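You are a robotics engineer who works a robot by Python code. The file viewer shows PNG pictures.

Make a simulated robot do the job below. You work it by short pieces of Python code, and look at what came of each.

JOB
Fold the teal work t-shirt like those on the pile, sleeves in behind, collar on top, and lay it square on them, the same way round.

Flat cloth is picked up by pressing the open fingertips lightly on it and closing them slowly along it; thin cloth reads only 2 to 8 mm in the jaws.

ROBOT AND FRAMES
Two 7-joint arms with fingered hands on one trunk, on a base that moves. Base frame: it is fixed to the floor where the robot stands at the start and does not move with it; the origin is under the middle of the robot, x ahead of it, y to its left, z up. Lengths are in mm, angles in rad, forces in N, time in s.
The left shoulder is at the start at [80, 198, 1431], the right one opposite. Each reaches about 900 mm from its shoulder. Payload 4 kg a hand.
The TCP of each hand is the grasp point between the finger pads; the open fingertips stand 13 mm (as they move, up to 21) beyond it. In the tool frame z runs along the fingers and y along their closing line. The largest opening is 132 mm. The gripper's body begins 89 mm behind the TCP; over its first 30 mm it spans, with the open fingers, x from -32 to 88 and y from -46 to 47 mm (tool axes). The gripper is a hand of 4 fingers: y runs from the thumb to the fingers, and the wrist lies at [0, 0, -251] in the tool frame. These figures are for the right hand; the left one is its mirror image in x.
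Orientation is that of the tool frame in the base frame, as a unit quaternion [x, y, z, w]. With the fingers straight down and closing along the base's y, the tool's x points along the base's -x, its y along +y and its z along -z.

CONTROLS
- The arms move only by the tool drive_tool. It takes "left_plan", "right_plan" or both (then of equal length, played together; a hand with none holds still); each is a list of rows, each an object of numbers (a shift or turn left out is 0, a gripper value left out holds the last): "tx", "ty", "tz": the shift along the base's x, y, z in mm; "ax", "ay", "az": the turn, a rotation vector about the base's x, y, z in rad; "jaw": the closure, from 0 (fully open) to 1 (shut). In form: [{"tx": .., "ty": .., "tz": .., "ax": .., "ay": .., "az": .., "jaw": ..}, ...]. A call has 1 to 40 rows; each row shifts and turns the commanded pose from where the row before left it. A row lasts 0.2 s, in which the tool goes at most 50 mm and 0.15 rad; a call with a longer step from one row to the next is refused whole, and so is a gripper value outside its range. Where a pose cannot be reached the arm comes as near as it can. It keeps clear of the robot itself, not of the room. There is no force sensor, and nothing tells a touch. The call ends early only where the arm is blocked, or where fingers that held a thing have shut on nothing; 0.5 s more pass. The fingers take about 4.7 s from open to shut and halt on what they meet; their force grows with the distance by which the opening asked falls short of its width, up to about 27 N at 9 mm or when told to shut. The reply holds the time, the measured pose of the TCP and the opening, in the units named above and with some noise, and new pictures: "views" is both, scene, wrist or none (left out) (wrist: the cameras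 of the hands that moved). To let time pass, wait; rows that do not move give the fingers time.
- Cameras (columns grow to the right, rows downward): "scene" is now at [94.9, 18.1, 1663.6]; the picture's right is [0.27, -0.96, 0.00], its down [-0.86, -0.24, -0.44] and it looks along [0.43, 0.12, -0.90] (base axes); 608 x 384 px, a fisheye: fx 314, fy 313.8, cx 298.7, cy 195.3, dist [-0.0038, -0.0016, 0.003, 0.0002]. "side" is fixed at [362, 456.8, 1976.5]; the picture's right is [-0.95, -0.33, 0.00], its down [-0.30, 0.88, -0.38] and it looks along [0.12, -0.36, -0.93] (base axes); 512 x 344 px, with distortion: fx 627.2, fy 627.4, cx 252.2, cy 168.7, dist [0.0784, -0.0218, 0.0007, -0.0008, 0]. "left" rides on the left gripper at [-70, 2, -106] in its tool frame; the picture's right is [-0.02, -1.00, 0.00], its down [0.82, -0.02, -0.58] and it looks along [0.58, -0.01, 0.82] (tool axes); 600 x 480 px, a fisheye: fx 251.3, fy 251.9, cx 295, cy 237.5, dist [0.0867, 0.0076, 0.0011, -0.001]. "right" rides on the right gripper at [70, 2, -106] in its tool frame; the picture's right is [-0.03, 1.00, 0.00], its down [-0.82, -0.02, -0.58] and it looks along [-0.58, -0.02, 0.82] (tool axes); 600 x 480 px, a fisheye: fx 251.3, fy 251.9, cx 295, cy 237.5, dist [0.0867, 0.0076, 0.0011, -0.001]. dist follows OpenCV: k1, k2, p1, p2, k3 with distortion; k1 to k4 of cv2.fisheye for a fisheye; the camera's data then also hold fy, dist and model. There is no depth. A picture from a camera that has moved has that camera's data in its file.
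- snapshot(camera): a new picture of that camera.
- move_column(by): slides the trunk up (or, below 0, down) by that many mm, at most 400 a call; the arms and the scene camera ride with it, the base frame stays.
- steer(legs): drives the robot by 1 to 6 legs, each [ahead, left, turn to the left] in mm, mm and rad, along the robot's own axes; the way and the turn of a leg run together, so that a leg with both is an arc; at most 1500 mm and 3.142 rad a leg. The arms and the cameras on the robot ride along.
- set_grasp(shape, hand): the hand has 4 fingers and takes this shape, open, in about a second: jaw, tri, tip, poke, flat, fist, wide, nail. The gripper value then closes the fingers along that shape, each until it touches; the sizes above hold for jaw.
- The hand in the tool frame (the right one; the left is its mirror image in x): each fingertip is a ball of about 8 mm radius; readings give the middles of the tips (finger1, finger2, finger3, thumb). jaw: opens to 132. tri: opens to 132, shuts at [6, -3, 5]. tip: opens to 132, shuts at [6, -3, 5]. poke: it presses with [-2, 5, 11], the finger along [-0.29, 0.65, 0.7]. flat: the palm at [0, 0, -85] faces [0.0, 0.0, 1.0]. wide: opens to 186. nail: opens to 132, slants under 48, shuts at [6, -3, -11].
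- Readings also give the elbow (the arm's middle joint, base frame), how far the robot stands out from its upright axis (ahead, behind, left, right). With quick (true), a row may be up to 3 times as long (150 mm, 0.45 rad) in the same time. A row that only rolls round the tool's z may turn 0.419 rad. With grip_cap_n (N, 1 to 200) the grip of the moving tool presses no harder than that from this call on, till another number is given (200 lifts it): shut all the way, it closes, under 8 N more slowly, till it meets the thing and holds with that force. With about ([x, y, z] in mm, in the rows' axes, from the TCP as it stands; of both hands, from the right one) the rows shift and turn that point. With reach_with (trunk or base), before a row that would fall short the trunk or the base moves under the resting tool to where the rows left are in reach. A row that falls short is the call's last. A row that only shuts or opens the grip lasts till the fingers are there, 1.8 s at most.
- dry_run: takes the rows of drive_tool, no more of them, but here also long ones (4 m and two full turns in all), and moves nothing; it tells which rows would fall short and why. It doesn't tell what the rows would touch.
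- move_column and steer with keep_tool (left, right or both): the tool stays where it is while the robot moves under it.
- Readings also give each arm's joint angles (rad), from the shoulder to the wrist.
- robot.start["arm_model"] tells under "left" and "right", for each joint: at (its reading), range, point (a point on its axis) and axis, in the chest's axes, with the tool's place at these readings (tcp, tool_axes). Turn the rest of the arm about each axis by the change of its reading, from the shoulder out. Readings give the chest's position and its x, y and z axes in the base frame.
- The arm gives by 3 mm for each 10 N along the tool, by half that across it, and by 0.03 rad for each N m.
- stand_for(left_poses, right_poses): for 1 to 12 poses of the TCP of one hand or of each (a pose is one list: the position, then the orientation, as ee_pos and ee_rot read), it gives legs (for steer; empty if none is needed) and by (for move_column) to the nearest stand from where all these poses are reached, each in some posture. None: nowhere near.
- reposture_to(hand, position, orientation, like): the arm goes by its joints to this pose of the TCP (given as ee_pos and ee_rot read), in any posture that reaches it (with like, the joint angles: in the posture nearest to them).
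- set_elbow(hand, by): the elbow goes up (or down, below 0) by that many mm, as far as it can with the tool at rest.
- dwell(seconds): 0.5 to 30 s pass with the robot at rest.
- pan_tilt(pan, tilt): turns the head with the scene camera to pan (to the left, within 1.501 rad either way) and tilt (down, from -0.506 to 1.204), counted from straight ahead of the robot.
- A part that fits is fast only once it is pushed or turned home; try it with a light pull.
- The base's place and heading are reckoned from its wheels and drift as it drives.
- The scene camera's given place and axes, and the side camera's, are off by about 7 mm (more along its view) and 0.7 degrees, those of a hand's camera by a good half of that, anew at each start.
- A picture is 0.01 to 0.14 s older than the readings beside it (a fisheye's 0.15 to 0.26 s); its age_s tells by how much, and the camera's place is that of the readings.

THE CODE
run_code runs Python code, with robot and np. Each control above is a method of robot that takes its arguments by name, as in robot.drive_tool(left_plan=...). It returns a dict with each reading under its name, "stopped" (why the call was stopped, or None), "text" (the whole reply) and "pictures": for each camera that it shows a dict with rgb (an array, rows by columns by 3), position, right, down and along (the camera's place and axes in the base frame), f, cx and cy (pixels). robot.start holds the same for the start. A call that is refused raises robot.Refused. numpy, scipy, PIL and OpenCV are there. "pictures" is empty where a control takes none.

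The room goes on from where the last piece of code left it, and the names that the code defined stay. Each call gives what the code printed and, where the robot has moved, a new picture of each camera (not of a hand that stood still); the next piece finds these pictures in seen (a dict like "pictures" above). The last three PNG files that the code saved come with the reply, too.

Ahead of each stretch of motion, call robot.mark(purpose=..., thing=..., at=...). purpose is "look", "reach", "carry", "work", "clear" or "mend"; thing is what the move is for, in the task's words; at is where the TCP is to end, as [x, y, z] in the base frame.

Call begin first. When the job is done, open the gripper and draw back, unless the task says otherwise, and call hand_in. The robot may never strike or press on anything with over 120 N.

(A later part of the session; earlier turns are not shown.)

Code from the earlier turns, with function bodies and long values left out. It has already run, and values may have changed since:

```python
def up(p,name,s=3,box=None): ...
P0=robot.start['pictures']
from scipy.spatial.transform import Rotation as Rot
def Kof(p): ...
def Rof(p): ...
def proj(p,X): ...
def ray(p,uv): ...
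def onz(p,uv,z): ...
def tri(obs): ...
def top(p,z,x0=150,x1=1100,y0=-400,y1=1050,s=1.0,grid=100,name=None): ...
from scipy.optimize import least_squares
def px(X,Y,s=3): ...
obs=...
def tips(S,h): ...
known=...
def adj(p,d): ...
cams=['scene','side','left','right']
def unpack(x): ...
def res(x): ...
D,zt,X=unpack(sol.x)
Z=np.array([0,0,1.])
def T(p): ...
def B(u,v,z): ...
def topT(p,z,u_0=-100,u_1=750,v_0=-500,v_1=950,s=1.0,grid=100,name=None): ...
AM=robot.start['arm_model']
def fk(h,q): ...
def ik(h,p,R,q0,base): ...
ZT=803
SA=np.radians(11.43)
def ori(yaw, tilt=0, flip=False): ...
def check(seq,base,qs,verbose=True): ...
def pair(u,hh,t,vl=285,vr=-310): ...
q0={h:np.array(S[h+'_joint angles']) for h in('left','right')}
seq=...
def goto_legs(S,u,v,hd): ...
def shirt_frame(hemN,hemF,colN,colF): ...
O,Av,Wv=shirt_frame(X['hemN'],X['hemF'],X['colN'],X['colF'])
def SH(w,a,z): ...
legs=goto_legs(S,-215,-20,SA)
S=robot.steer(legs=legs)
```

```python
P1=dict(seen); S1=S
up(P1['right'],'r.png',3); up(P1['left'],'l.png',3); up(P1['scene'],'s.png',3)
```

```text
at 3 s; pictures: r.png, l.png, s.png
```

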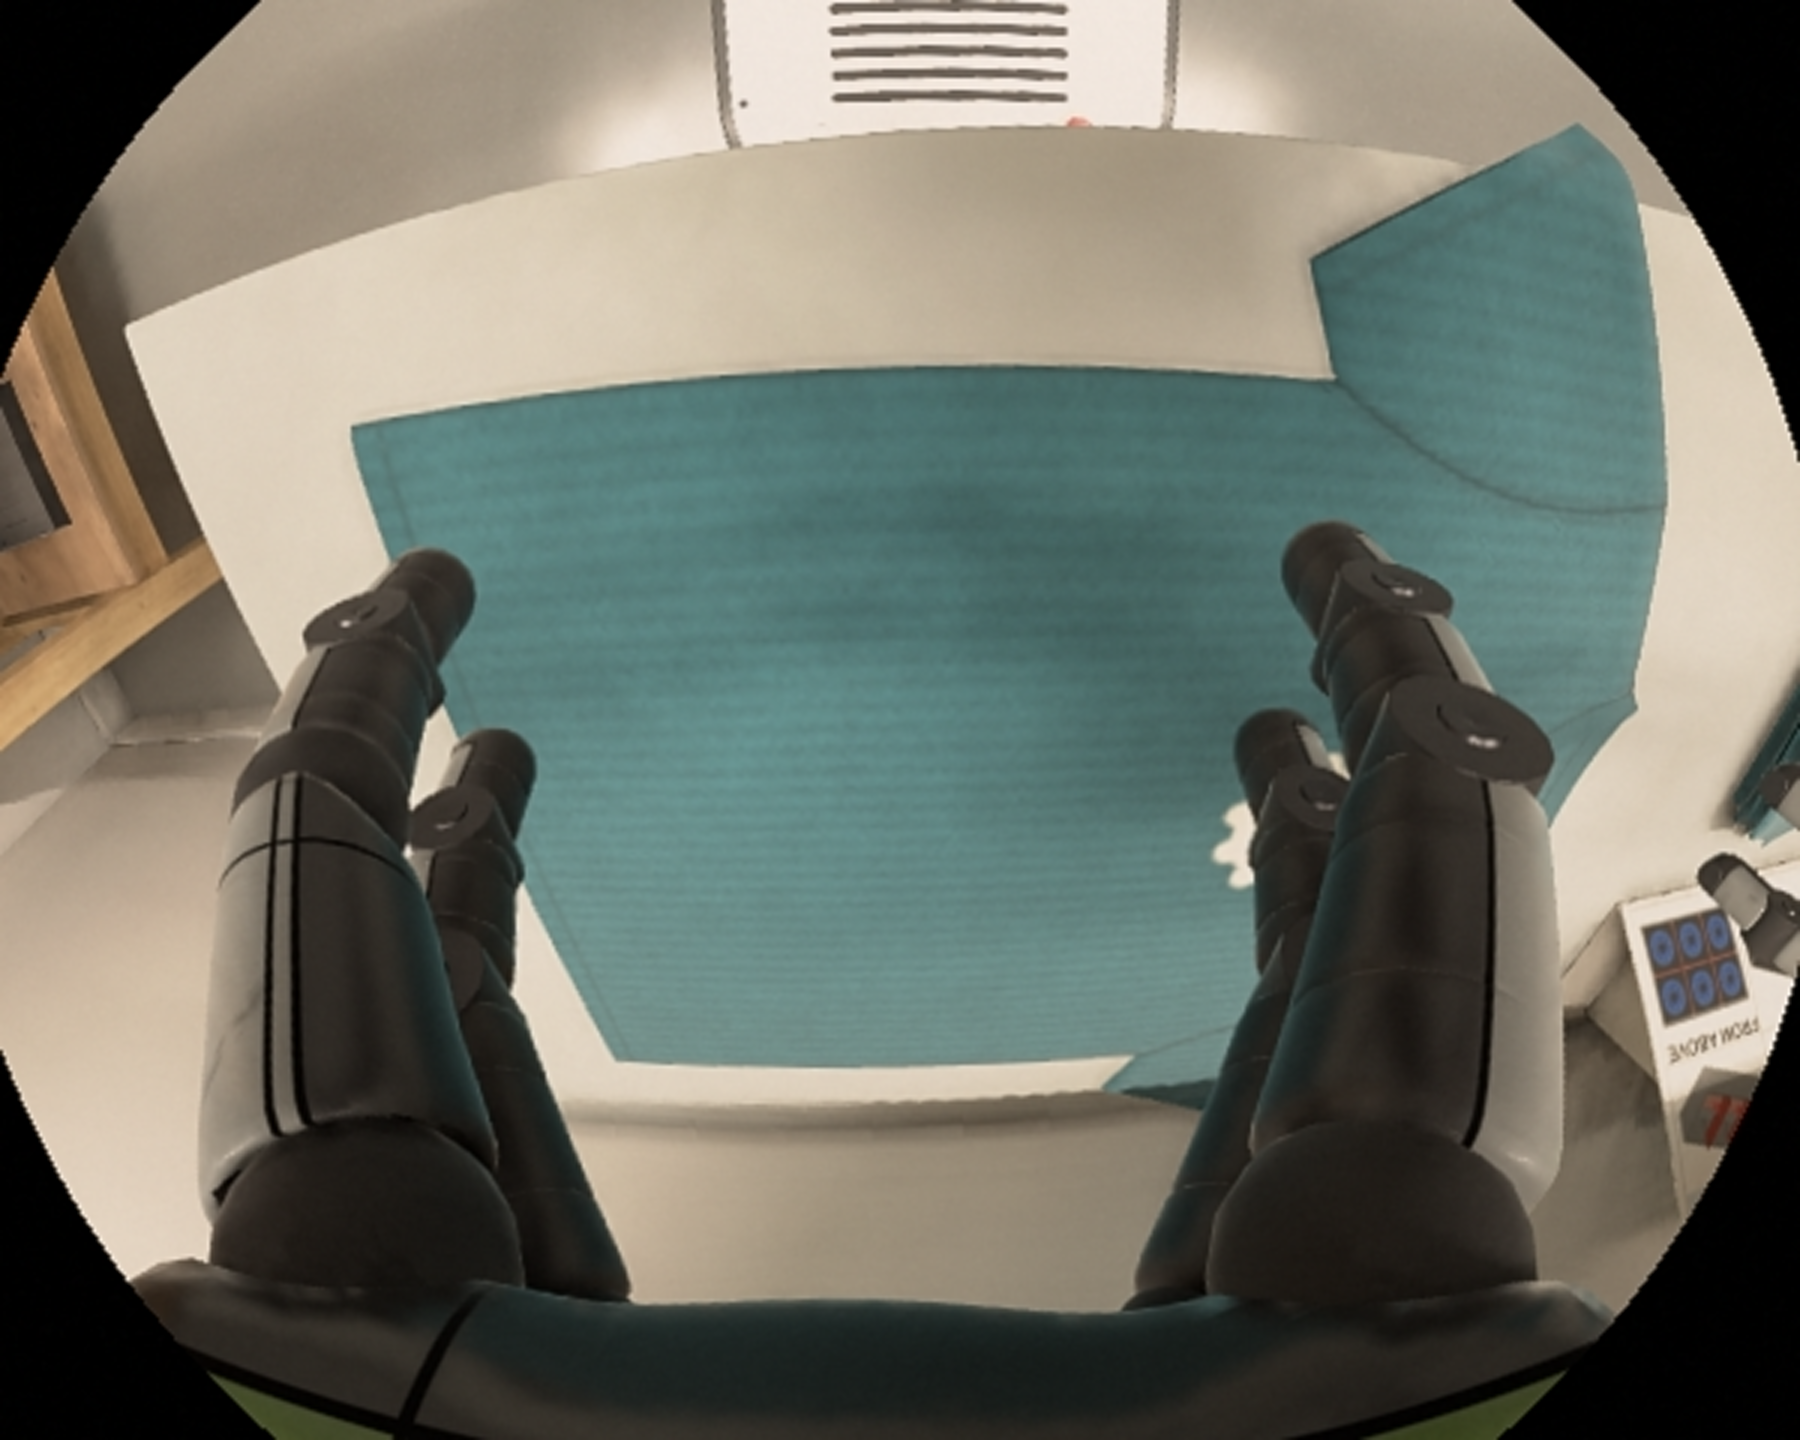

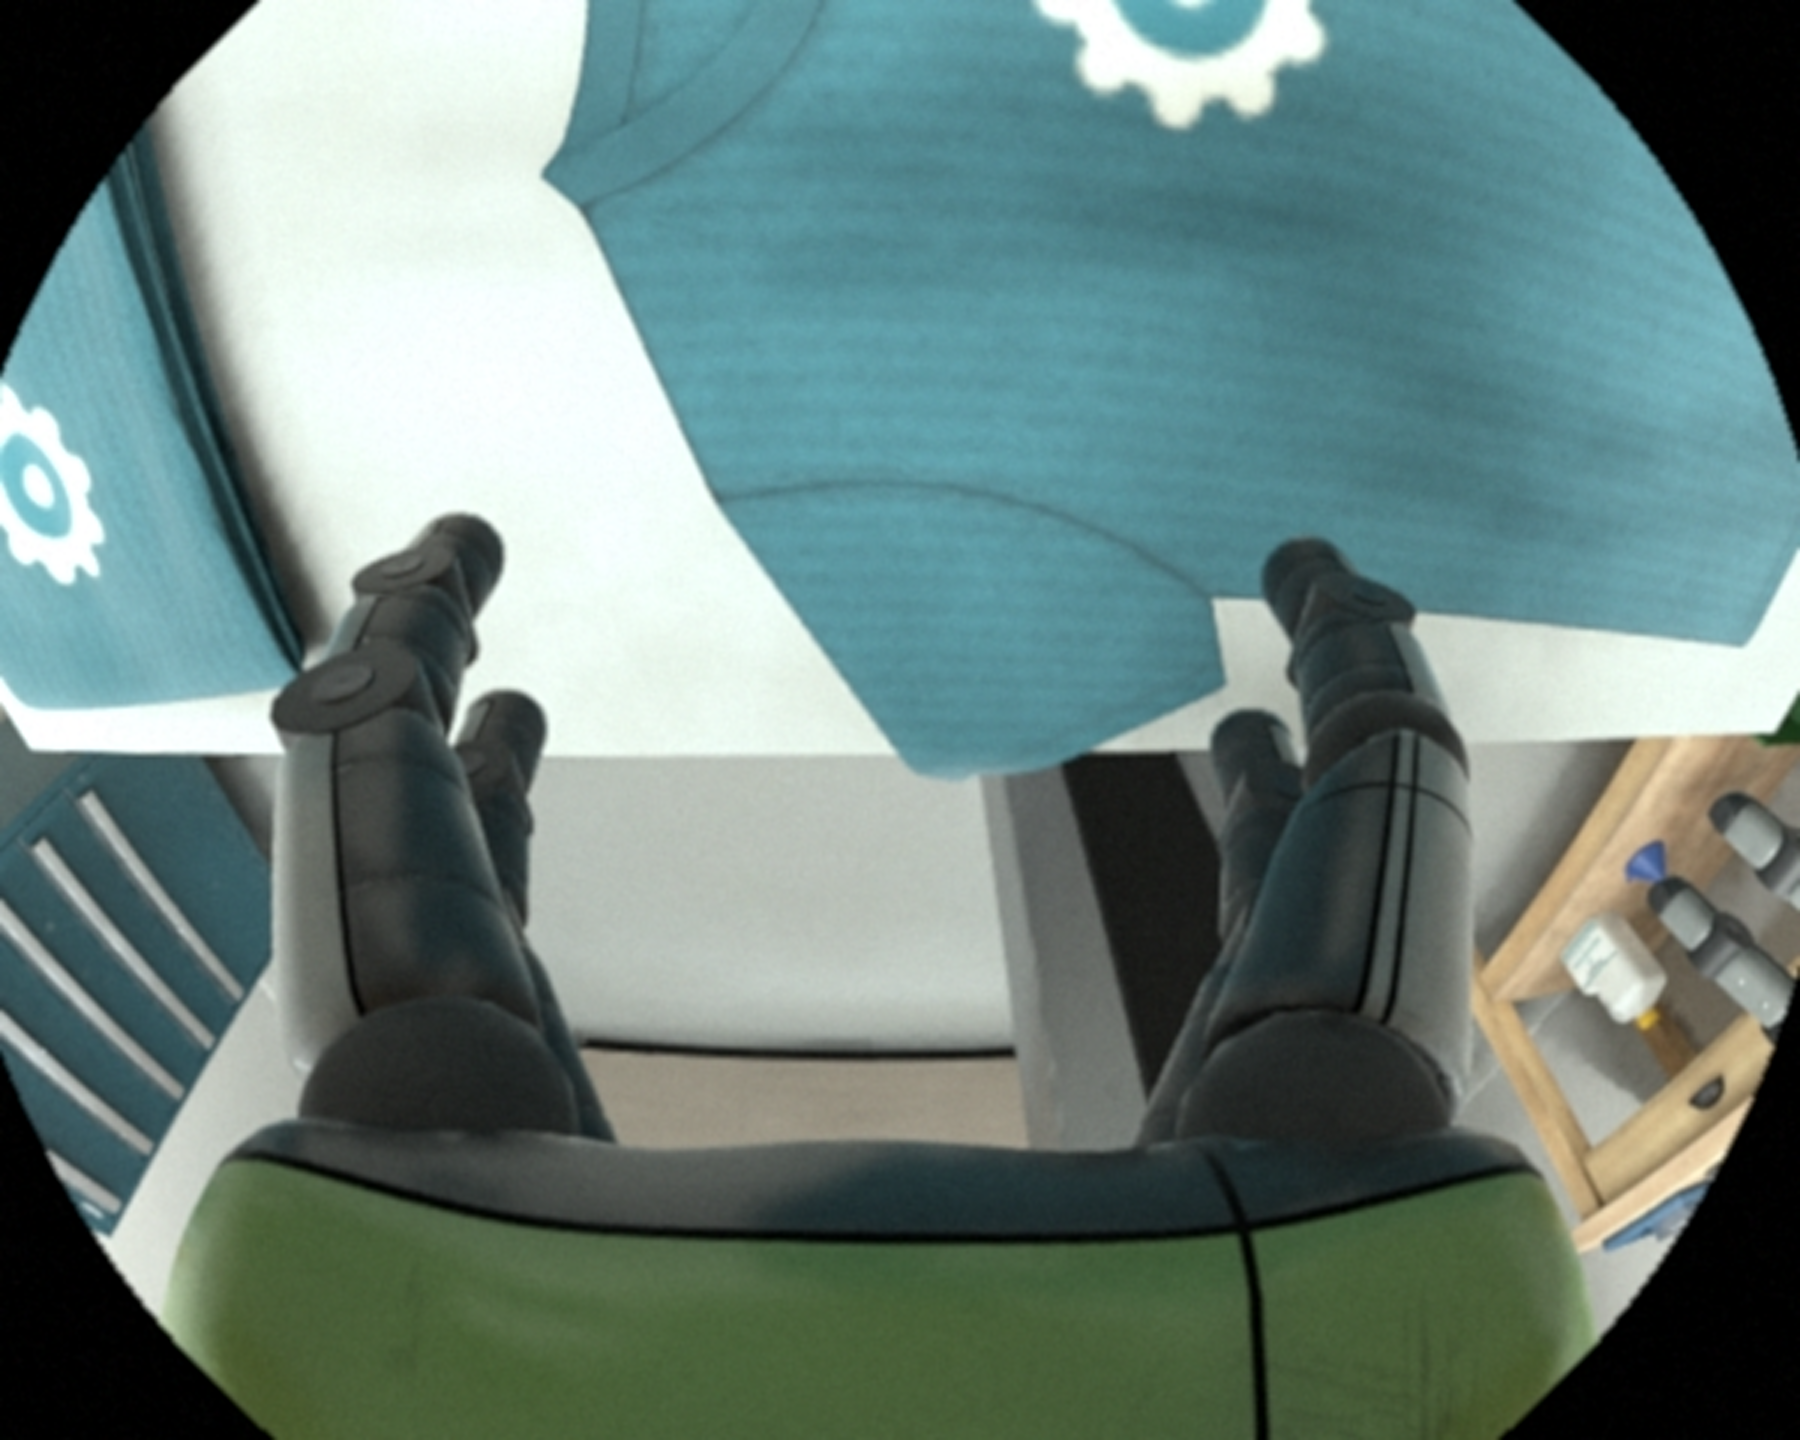

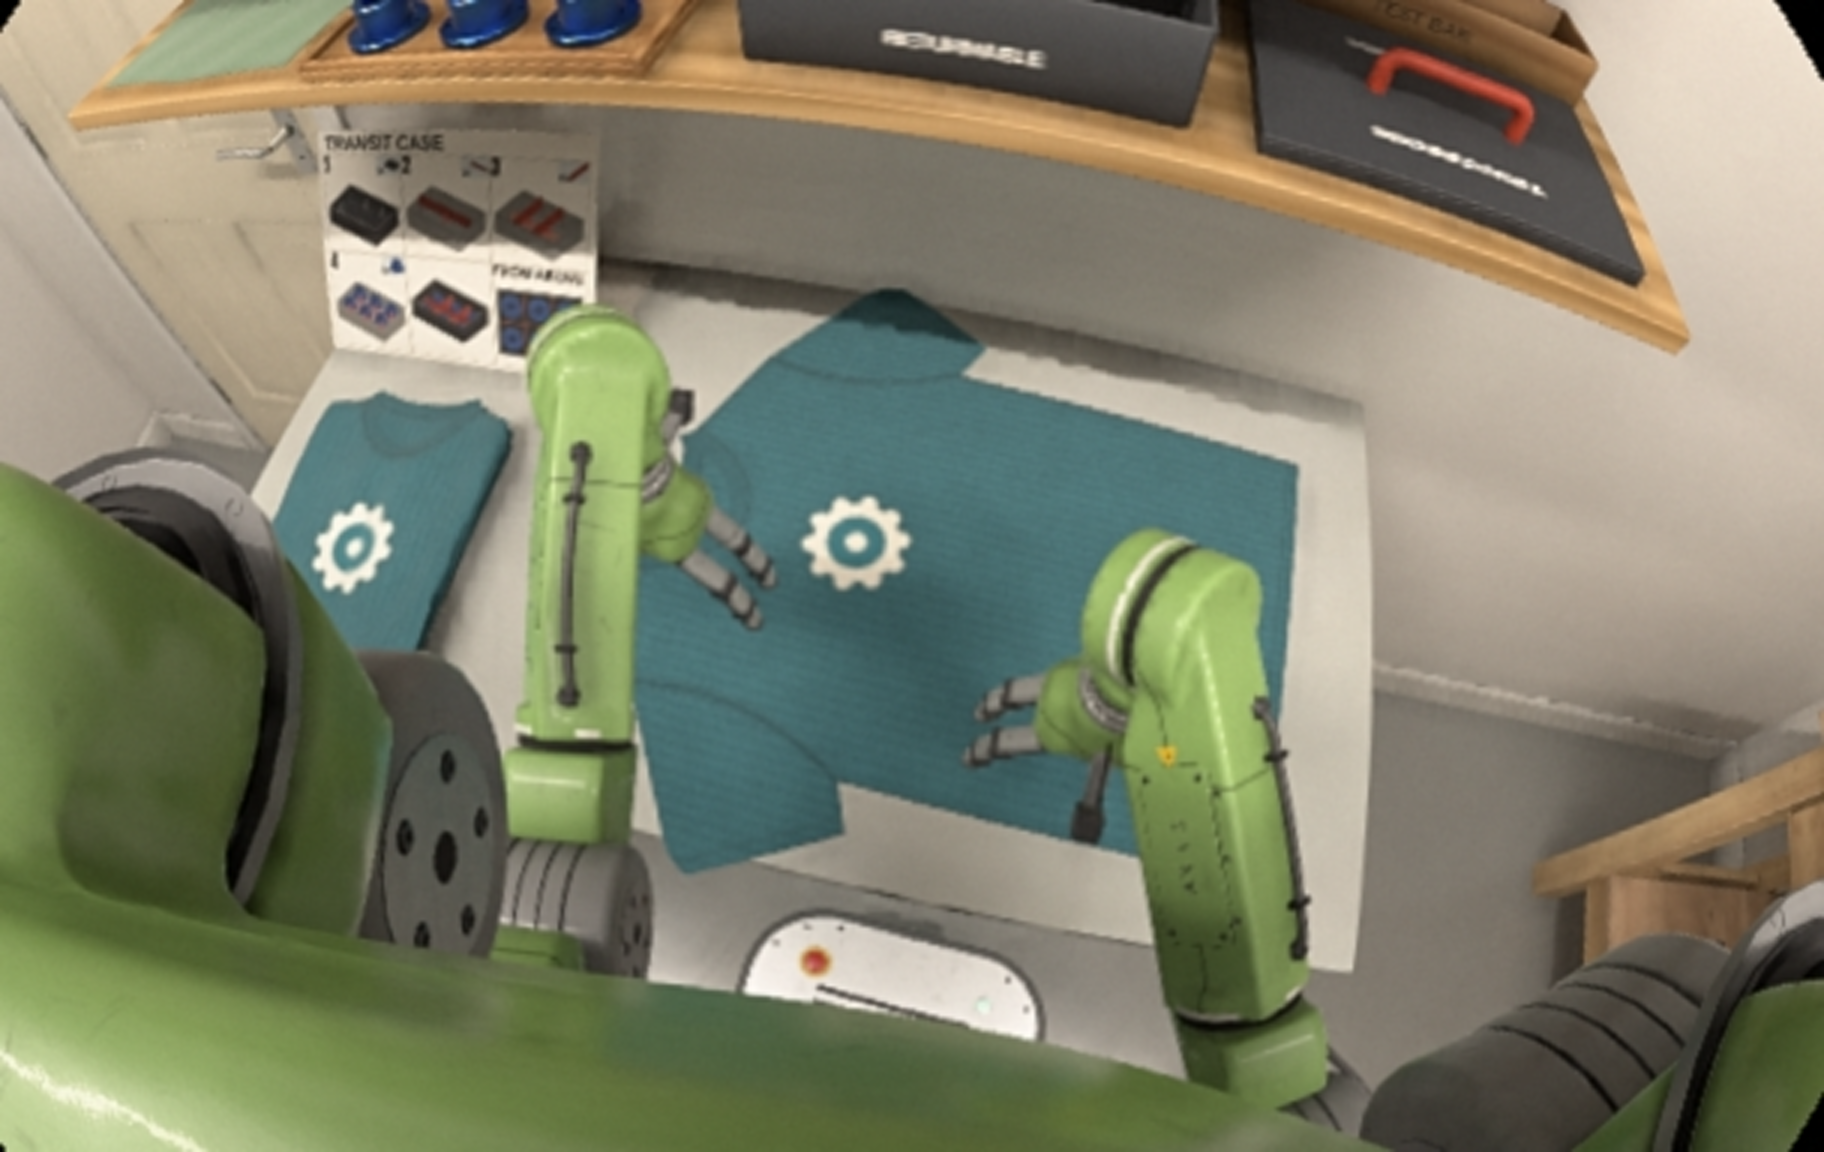

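```python
shots=[(c,P0[c],obs[c],known[c],0) for c in cams]
tl=tips(S1,'left'); tr=tips(S1,'right')
shots+=[('right',P1['right'],dict(tNR=(125,327),hemN=(351,427),hemF=(617,1059),slN2=(1311,260),pitN=(1335,380),tipN=(1578,124),shN=(1668,506),colN=(1636,709),pitF=(1133,1056),slF2=(1101,1088),plac=(1620,904)),[],1),
('left',P1['left'],dict(colN=(541,176),colbN=(582,209),shN=(717,499),pitN=(1212,598),slN2=(1225,685),hemN=(1746,647),tNR=(1776,732),tNL=(31,749),plogo=(37,487)),[],1),
('scene',P1['scene'],dict(logo=(856,542),hemF=(1298,466),tNR=(1353,971),tFR=(1364,402),pitF=(962,374),slF2=(986,349),shF=(773,356),colF=(683,437),pitN=(838,781),slN2=(845,832),tipN=(688,874),plogo=(354,547),pcL=(381,392),pcR=(478,399),shelfR=(1675,353),shelfL=(77,129)),[],1)]
obs['scene'].update(plogo=(311,538),pcL=(316,397),pcR=(410,387),shelfR=(1483,121),shelfL=(6,171))
def rigid(p,d):
    q=dict(p); R=Rot.from_euler('z',d[2]).as_matrix()
    q['position']=R@p['position']+np.array([d[0],d[1],0])
    for k in('right','down','along'): q[k]=R@p[k]
    return q
def bundle(shots,free3,ontable=('tNR','tFR','tNL','plac')):
    names=sorted({n for s in shots for n in s[2]}); X0={}
    for n in names:
        s=[s for s in shots if n in s[2]][0]; X0[n]=onz(s[1],px(*s[2][n]),300 if n=='estop' else 1315 if n.startswith('shelf') else 805)
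    def un(x): return {c:x[6*i:6*i+6] for i,c in enumerate(cams)},x[24],x[25:28],{n:x[28+3*i:31+3*i] for i,n in enumerate(names)}
    def res(x):
        D,zt,od,X=un(x); r=list(od/np.array([3,3,.004]))
        for c in cams:
            k=1 if c in('scene','side') else .55
            r+=list(D[c][:3]/(k*np.array([4,4,7])))+list(D[c][3:]/(k*0.008))
        for c,p,ob,kn,st in shots:
            q=adj(p,D[c])
            for Y,uv in kn: r+=list((proj(q,Y)-px(*uv))/(1.2 if c in('scene','side') else 6))
            if st==0: q=rigid(q,od)
            if ob: r+=list(((proj(q,np.array([X[n] for n in ob]))-np.array([px(*uv) for uv in ob.values()]))/0.7).ravel())
        for n in names:
            if n in free3: continue
            r.append((X[n][2]-zt-(0 if n in ontable else 2))/(10 if n.startswith('tip') else 0.7))
        return np.array(r)
    x0=np.concatenate([np.zeros(24),[805],np.zeros(3)]+[X0[n] for n in names])
    sol=least_squares(res,x0,loss='soft_l1',f_scale=2,x_scale=np.concatenate([np.tile([1,1,1,.002,.002,.002],4),[1,1,1,.002],np.ones(len(x0)-28)]))
    D,zt,od,X=un(sol.x); print('zt',zt,'sd',np.sqrt(np.linalg.inv(sol.jac.T@sol.jac)[24,24]),'cost',sol.cost,len(sol.fun),'od',od.round(4))
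    for c in cams: print(c,D[c][:3].round(1),np.degrees(D[c][3:]).round(2))
    return D,zt,od,X
FREE=['estop','plogo','pcL','pcR','shelfR','shelfL']
D,zt,od,X=bundle(shots,FREE)
for n in X: print(n,T(X[n]).round(1))
```

```text
zt 798.9552320781154 sd 1.9653316206481068 cost 22.91162348501837 219 od [-1.1151  0.6422 -0.0015]
scene [-2.7  1.1 -6. ] [ 0.28 -1.12  0.47]
side [ 0.1 -2.   1.3] [ 0.1  -0.16  0.27]
left [ 0.2  3.4 -0.8] [0.15 0.09 0.27]
right [ 0.8 -0.3  8.8] [-0.22  0.2  -0.09]
colF [425.9 350.3 801. ]
colN [273.7 360.1 800.8]
colbN [258.7 345.8 800.9]
estop [-177.    89.7  252.8]
hemF [ 566.9 -358.   801. ]
hemN [  74.  -337.3  801.2]
logo [341.1 123.7 801. ]
pcL [388.8 737.2 845.5]
pcR [414.2 609.7 824.8]
pitF [587.2  57.  800.9]
pitN [ 89.2  80.2 800.6]
plac [483.1 487.2 799. ]
plogo [194.5 676.8 827.1]
shF [563.5 283.1 801. ]
shN [137.6 305.2 801.3]
shelfL [ 342.9  898.2 1321.5]
shelfR [ 352.3 -457.4 1317. ]
slF2 [635.9  37.7 801. ]
slN2 [ 41.7  62.2 801. ]
tFR [ 697.1 -454.2  798.9]
tNL [ -3.1 907.3 798.9]
tNR [  -1.2 -455.   798.9]
tipF [708.7 158.2 801. ]
tipN [-31.6 197.5 788.5]
at 3 s; pictures: none, as the robot has not moved
```

```python
from scipy.spatial.transform import Slerp
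ZT=799.
O,Av,Wv=shirt_frame(X['hemN'],X['hemF'],X['colN'],X['colF']); SA=np.arctan2(Wv[1],Wv[0]); print(np.degrees(SA),T(O))
HS=('left','right')
def pose(S,h): return np.array(S[h+'_ee_pos'],float),Rot.from_quat(S[h+'_ee_rot']).as_matrix()
CMD={h:pose(S,h) for h in HS}
def rows_from(h,poses,jaws=None):
    p,R=CMD[h]; out=[]
    for i,(p2,R2) in enumerate(poses):
        d=p2-p; a=Rot.from_matrix(R2@R.T).as_rotvec()
        r=dict(tx=float(d[0]),ty=float(d[1]),tz=float(d[2]),ax=float(a[0]),ay=float(a[1]),az=float(a[2]))
        if jaws is not None and jaws[i] is not None: r['jaw']=float(np.clip(jaws[i],0,1))
        out.append(r); p,R=p2,R2
    return out
def ease(n,k=0.6):
    t=np.arange(1,n+1)/n; return (1-k)*t+k*(0.5-0.5*np.cos(np.pi*t))
def line(h,p2,R2,n,k=0.6,start=None):
    p,R=start or CMD[h]; a=Rot.from_matrix(R2@R.T).as_rotvec()
    return [(p+(p2-p)*t,Rot.from_rotvec(a*t).as_matrix()@R) for t in ease(n,k)]
def show(S):
    print('t',S['clock'],'stopped',S['stopped'])
    for h in HS:
        p,R=pose(S,h); print(h,'T',T(p).round(1),'err',(p-CMD[h][0]).round(1),'rot',Rot.from_matrix(R@CMD[h][1].T).as_rotvec().round(3),'open',S[h+'_opening'],'tips',S[h+'_fingertips'],'q',S[h+'_joint angles'])
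def drive(plans,jaws=None,dry=False,**kw):
    global S
    args={h+'_plan':rows_from(h,plans[h],jaws[h] if isinstance(jaws,dict) else jaws) for h in plans}
    if dry:
        r=robot.dry_run(**args); print(r['text']); return r
    S=robot.drive_tool(**args,**kw)
    for h in plans: CMD[h]=plans[h][-1]
    show(S)
    if S['stopped']: print(S['text'])
    return S
def J(op): return 1-op/132.
RL=ori(SA,0,True); RR=ori(SA,0,False)
gL=SH(-141,628,ZT+75); gR=SH(-141,34,ZT+75)
n=16
pl={'left':line('left',gL,RL,n),'right':line('right',gR,RR,n)}
drive(pl,list(np.linspace(0,J(80),n+1)[1:]),dry=True)
```

```text
11.207463675052592 [ 320.46125184 -347.65313108  801.09905651]
every row is in reach
left fingertips at the last pose, as now bent (base frame): [[541.0, 403.0, 871.0], [534.0, 438.0, 871.0], [389.0, 409.0, 870.0], [396.0, 374.0, 871.0]]
right fingertips at the last pose, as now bent (base frame): [[511.0, -208.0, 870.0], [504.0, -173.0, 870.0], [649.0, -144.0, 870.0], [656.0, -180.0, 870.0]]
at 3 s; pictures: scene, side
```

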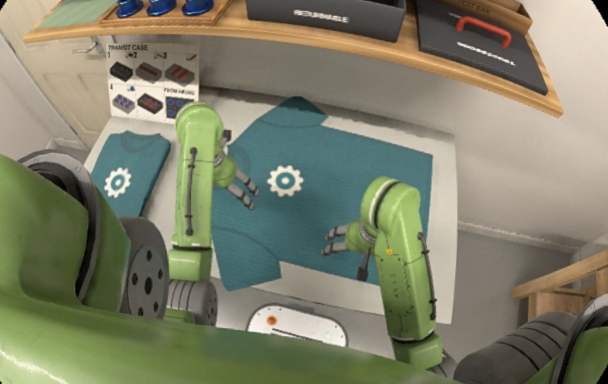

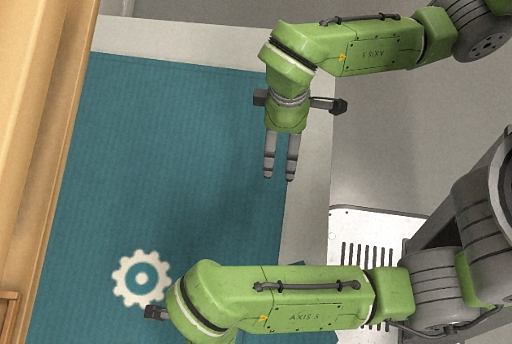

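```python
robot.mark(purpose='reach',thing='teal work t-shirt, near fold line at shoulder and hem',at=SH(-141,628,ZT+20).round().tolist())
drive(pl,list(np.linspace(0,J(85),n+1)[1:]))
```

```text
t 6.5 stopped None
left T [203.9 285.9 875.2] err [-1.9 -0.3  1.2] rot [-0.007  0.001 -0.001] open 82.5 tips [[-18.2, 50.5, 4.9], [18.3, 49.6, 5.2], [17.7, -50.4, 4.8], [-18.5, -50.9, 4.1]] q [0.384, -0.236, 0.489, 1.503, 0.778, -2.194, 0.391]
right T [ 179.  -308.3  875. ] err [-1.9 -1.   1. ] rot [-0.     0.003  0.001] open 82.8 tips [[18.2, 50.4, 4.9], [-17.9, 50.3, 5.5], [-17.9, -50.4, 4.9], [18.0, -50.0, 5.3]] q [0.222, -0.593, 1.127, 1.052, 2.513, 1.934, -0.852]
at 7 s; pictures: scene, right, left, side
```

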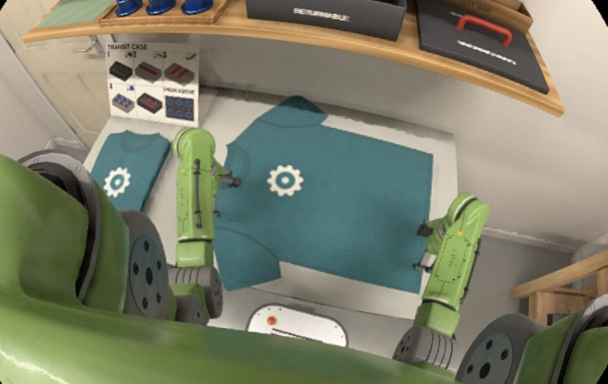

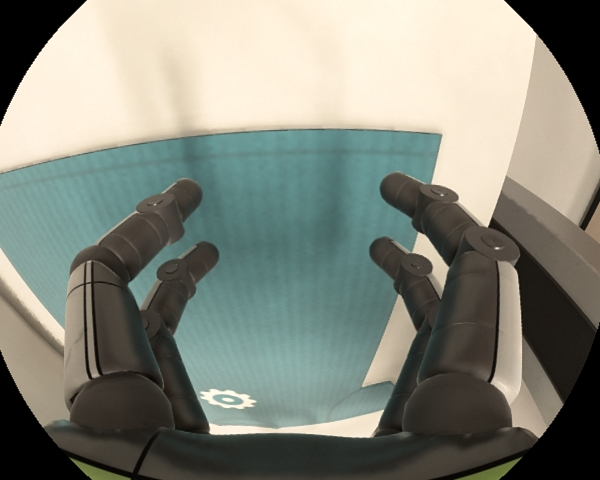

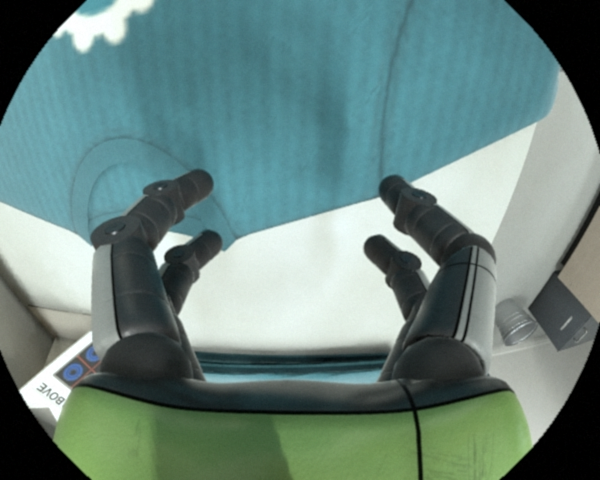

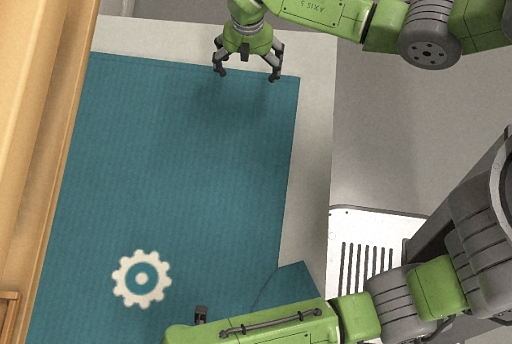

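```python
P2=dict(seen); S2=S
up(P2['right'],'r.png',3); up(P2['left'],'l.png',3); up(P2['side'],'s.png',3)
for c in('left','right','side'):
    q=adj(P2[c],D[c])
    print(c,{n:((proj(q,X[n])+.5)*3).round().tolist() for n in X if (proj(q,X[n])>0).all() and proj(q,X[n])[0]<600 and proj(q,X[n])[1]<480})
    for h in HS: print(' ',h,((proj(q,tips(S2,h))+.5)*3).round().tolist())
```

```text
left {'colF': [277.0, 728.0], 'colN': [671.0, 750.0], 'colbN': [711.0, 713.0], 'estop': [1311.0, 123.0], 'pcL': [614.0, 1249.0], 'pcR': [514.0, 1135.0], 'plac': [324.0, 953.0], 'plogo': [914.0, 1206.0], 'shN': [1134.0, 587.0], 'tNL': [1141.0, 1250.0], 'tipN': [1672.0, 272.0]}
  left [[594.0, 557.0], [633.0, 731.0], [1146.0, 743.0], [1195.0, 575.0]]
  right [[-73750.0, -1190.0], [-73750.0, -1176.0], [-73750.0, -1192.0], [-73750.0, -1203.0]]
right {'colF': [662.0, 1280.0], 'colN': [832.0, 1290.0], 'colbN': [847.0, 1287.0], 'estop': [1214.0, 666.0], 'hemN': [1316.0, 392.0], 'logo': [684.0, 1198.0], 'pcL': [777.0, 1392.0], 'pcR': [736.0, 1358.0], 'pitF': [324.0, 1119.0], 'pitN': [1084.0, 1165.0], 'plac': [649.0, 1308.0], 'plogo': [932.0, 1372.0], 'shF': [493.0, 1241.0], 'shN': [990.0, 1271.0], 'slF2': [258.0, 1095.0], 'slN2': [1168.0, 1145.0], 'tNL': [1072.0, 1366.0], 'tipF': [282.0, 1158.0], 'tipN': [1222.0, 1190.0]}
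  left [[839.0, 1352.0], [844.0, 1359.0], [974.0, 1358.0], [978.0, 1352.0]]
  right [[1206.0, 561.0], [1166.0, 745.0], [613.0, 758.0], [566.0, 578.0]]
side {'colF': [213.0, 1214.0], 'colN': [473.0, 1258.0], 'colbN': [503.0, 1233.0], 'estop': [1105.0, 988.0], 'hemF': [225.0, 148.0], 'hemN': [903.0, 234.0], 'logo': [427.0, 836.0], 'pitF': [61.0, 697.0], 'pitN': [834.0, 806.0], 'shF': [6.0, 1070.0], 'shN': [720.0, 1178.0], 'slN2': [911.0, 785.0], 'tFR': [75.0, 22.0], 'tNR': [1016.0, 105.0], 'tipN': [1015.0, 1020.0]}
  left [[520.0, 1075.0], [509.0, 1145.0], [688.0, 1170.0], [699.0, 1101.0]]
  right [[830.0, 192.0], [824.0, 238.0], [675.0, 219.0], [684.0, 174.0]]
at 7 s; pictures: r.png, l.png, s.png
```

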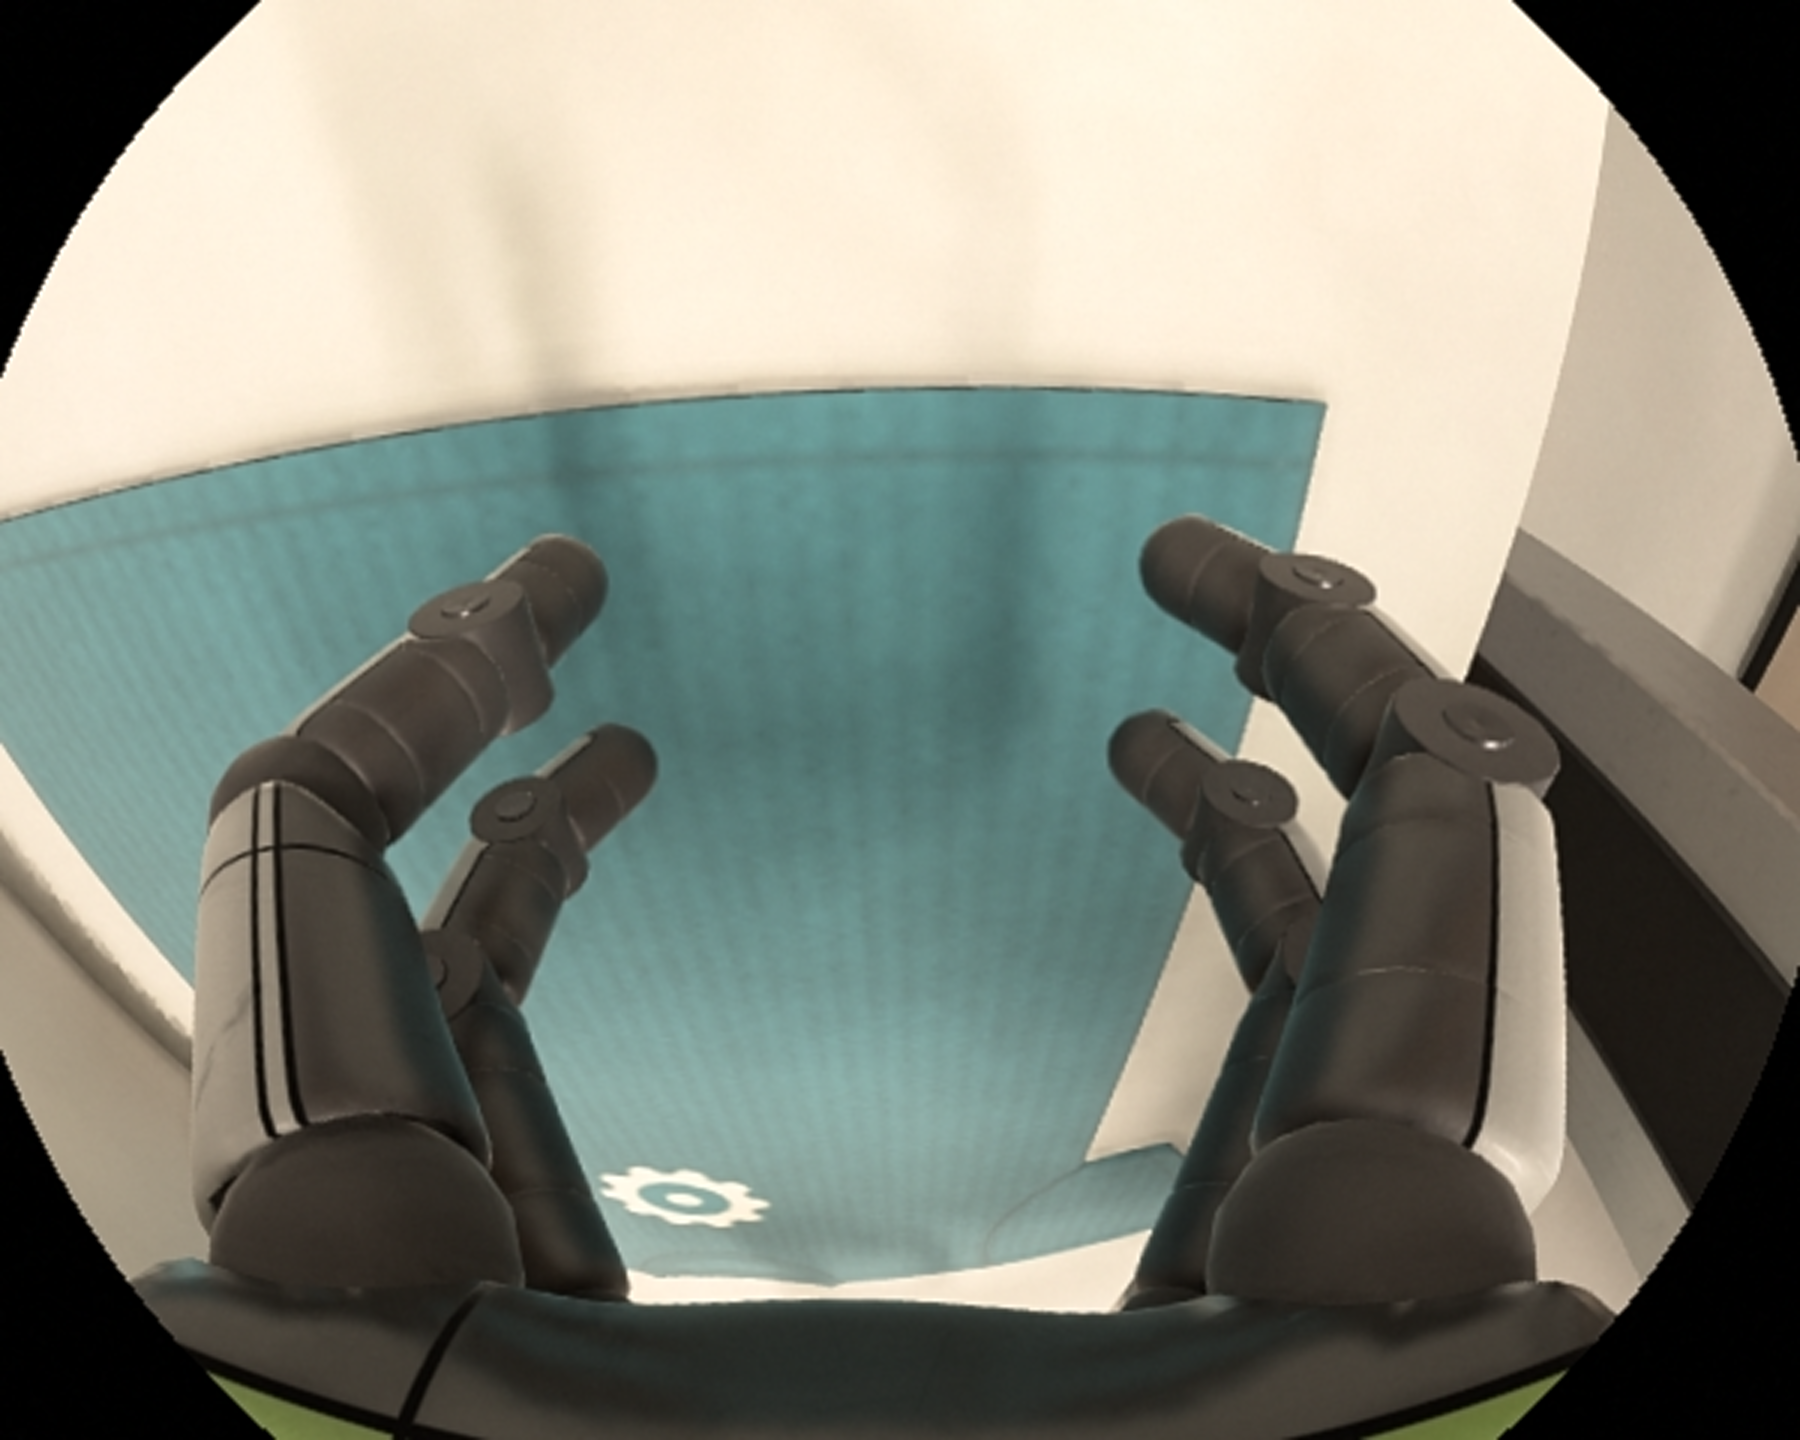

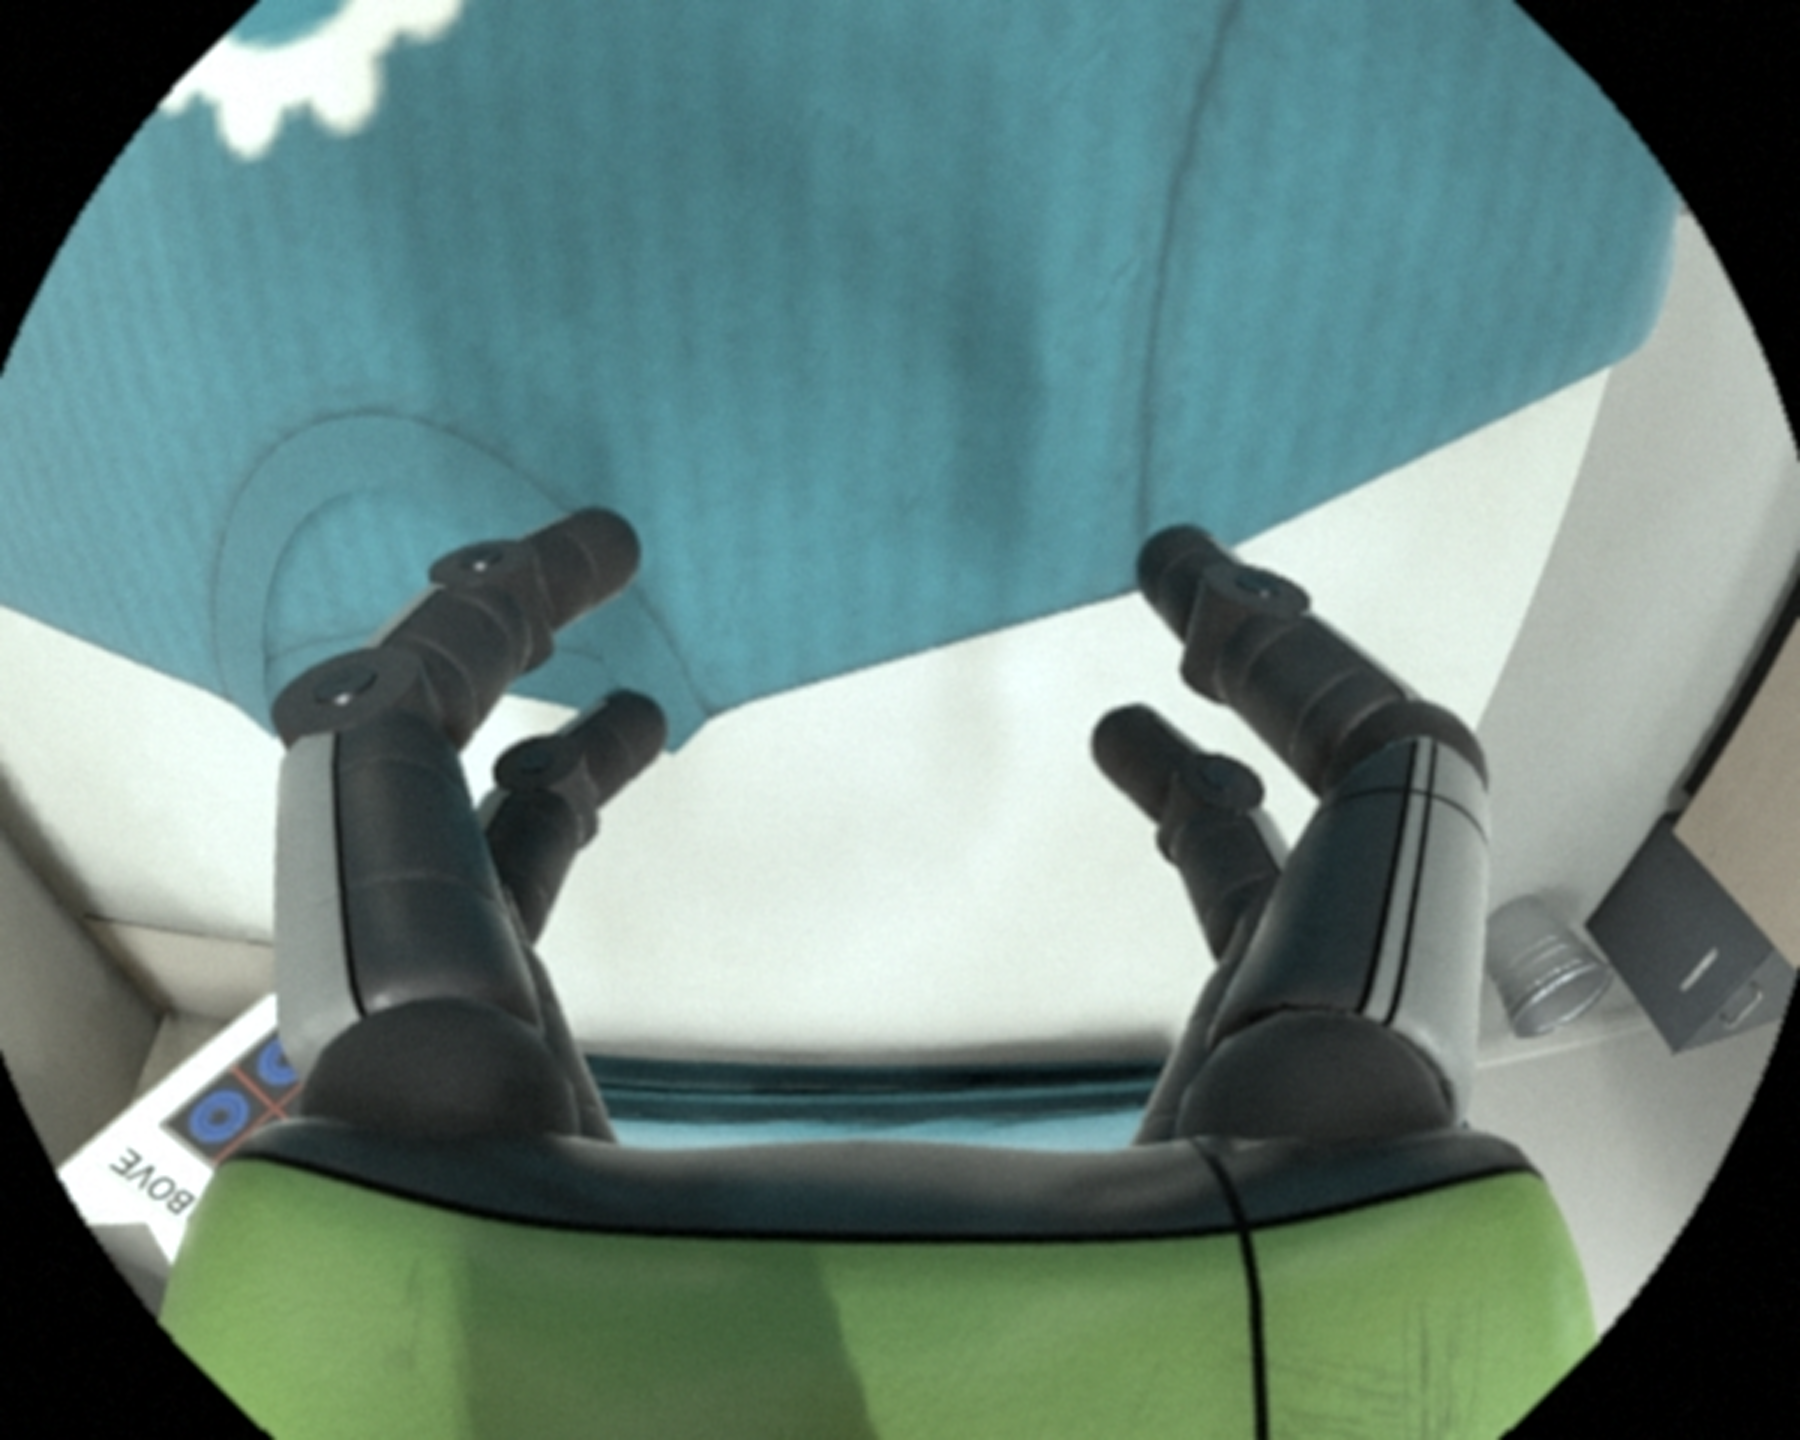

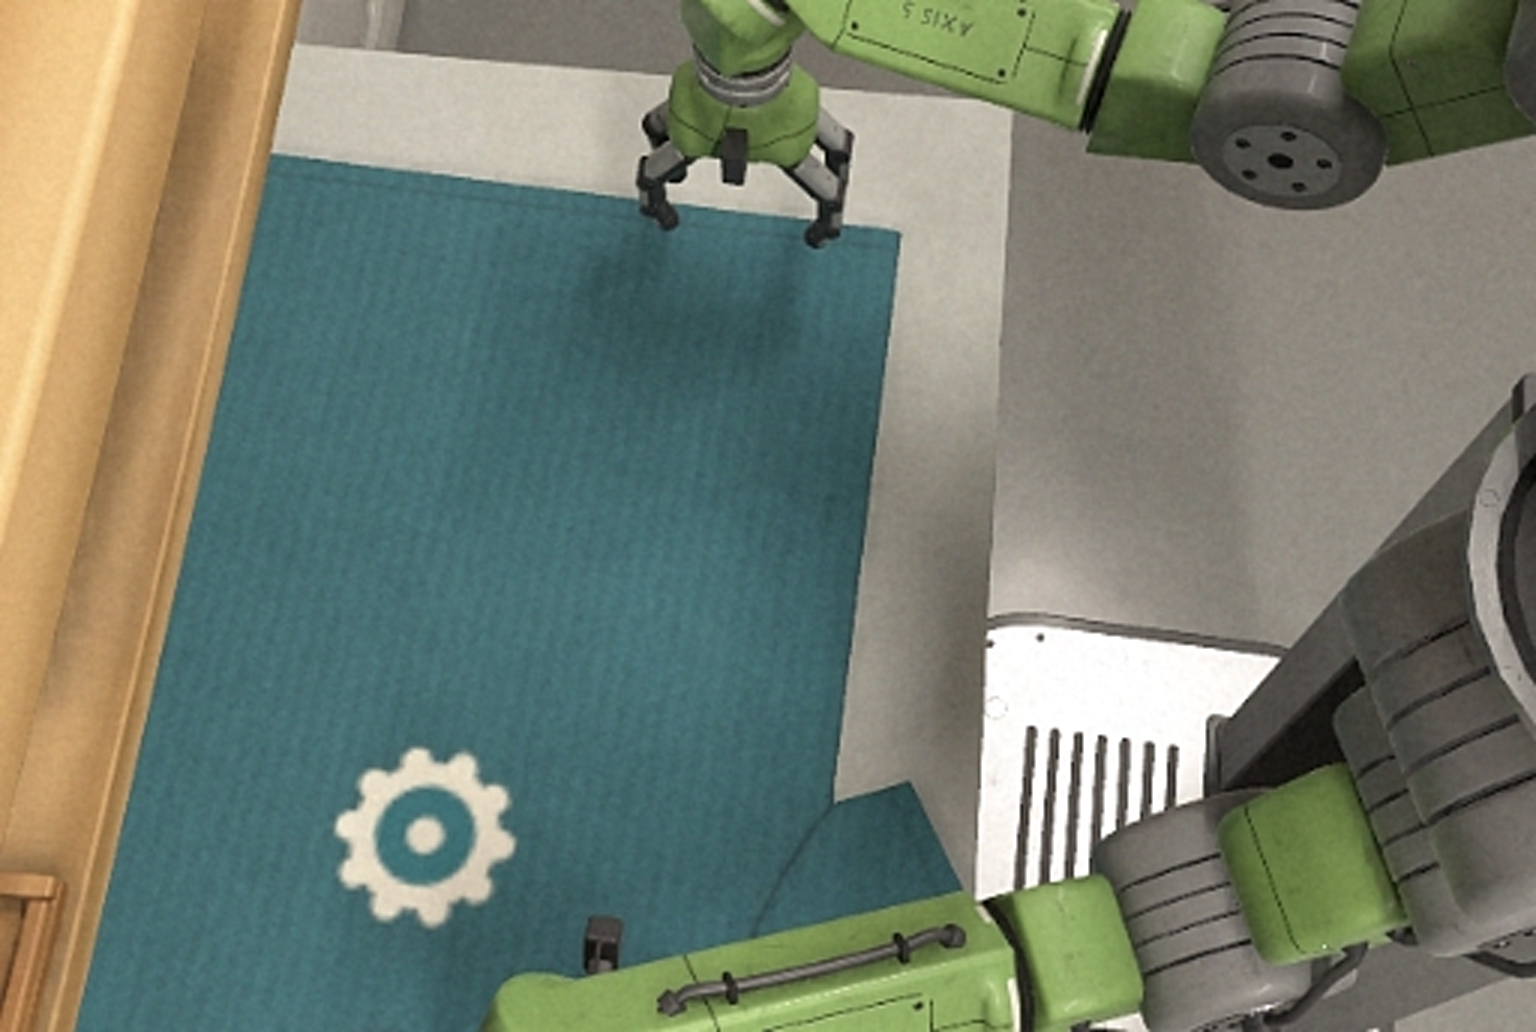

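```python
tl=tips(S2,'left'); tr=tips(S2,'right')
shots+=[('right',P2['right'],dict(hemN=(1327,404),logo=(685,1199),pitN=(1085,1162),slN2=(1173,1143),colN=(835,1287)),[(tr[0],(1191,565)),(tr[1],(1152,752)),(tr[2],(613,767)),(tr[3],(558,582))],1),
('left',P2['left'],dict(colN=(674,755),colbN=(711,716)),[(tl[0],(596,551)),(tl[1],(626,730)),(tl[2],(1133,745)),(tl[3],(1182,569))],1),
('side',P2['side'],dict(pitN=(833,803),slN2=(910,781),hemN=(901,233),logo=(425,835)),[(tr[1],(819,236)),(tr[2],(668,218))],1)]
D,zt,od,X=bundle(shots,FREE)
for n in X: print(n,T(X[n]).round(1))
```

```text
zt 799.8314828748236 sd 1.3006637422817913 cost 34.873063096933805 261 od [-1.2603e+00  2.9040e-01 -5.0000e-04]
scene [-2.2  1.6 -7.8] [ 0.24 -1.1   0.25]
side [-0.2 -2.1 -0.3] [ 0.13 -0.24 -0.03]
left [-0.1  3.5 -2.2] [0.22 0.23 0.13]
right [ 0.5 -1.5  7.5] [-0.12  0.23 -0.28]
colF [427.2 350.5 801.9]
colN [274.4 361.  801.5]
colbN [259.5 346.5 801.8]
estop [-177.3   91.8  249.7]
hemF [ 565.4 -359.3  801.9]
hemN [  71.5 -335.8  802.8]
logo [341.7 123.6 801.8]
pcL [393.2 740.8 844. ]
pcR [417.7 611.8 823.8]
pitF [587.6  55.9 801.8]
pitN [ 88.9  80.4 801.1]
plac [485.2 487.9 799.9]
plogo [196.4 678.4 828.1]
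shF [564.6 282.5 801.8]
shN [138. 306. 802.]
shelfL [ 348.7  904.4 1321.9]
shelfR [ 347.9 -457.  1319.1]
slF2 [636.3  36.5 801.9]
slN2 [ 41.   62.4 801.7]
tFR [ 695.  -455.5  799.8]
tNL [ -1.5 911.1 799.8]
tNR [  -3.5 -453.7  799.8]
tipF [709.8 157.3 801.8]
tipN [-31.9 198.4 788.7]
at 7 s; pictures: none, as the robot has not moved
```

```python
ZT=800.
O,Av,Wv=shirt_frame(X['hemN'],X['hemF'],X['colN'],X['colF']); SA=np.arctan2(Wv[1],Wv[0]); print(np.degrees(SA),T(O))
for h in HS: CMD[h]=(pose(S,h)[0],CMD[h][1])
RL=ori(SA,0,True); RR=ori(SA,0,False)
n=8
pl={'left':line('left',SH(-141,630,813),RL,n,1.0),'right':line('right',SH(-141,34,813),RR,n,1.0)}
drive(pl,[J(76),J(69),J(64)]+[None]*5)
```

```text
10.967234312127035 [ 318.41366475 -347.58344641  802.35152813]
t 8.6 stopped None
left T [206.6 288.3 815.3] err [0.1 0.1 2.3] rot [-0.004 -0.005  0.003] open 63.5 tips [[-18.4, 40.2, 4.9], [18.4, 38.8, 5.3], [18.1, -39.1, 4.4], [-18.4, -39.8, 4.8]] q [0.387, -0.155, 0.351, 1.386, 0.627, -1.922, 0.234]
right T [ 179.8 -306.7  815.6] err [0.5 0.6 2.6] rot [-0.     0.     0.004] open 62.9 tips [[17.2, 38.8, 4.7], [-17.3, 39.3, 5.2], [-17.5, -39.3, 4.9], [18.0, -40.4, 4.7]] q [0.215, -0.476, 0.948, 0.974, 2.608, 1.737, -0.75]
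at 9 s; pictures: scene, right, left, side
```

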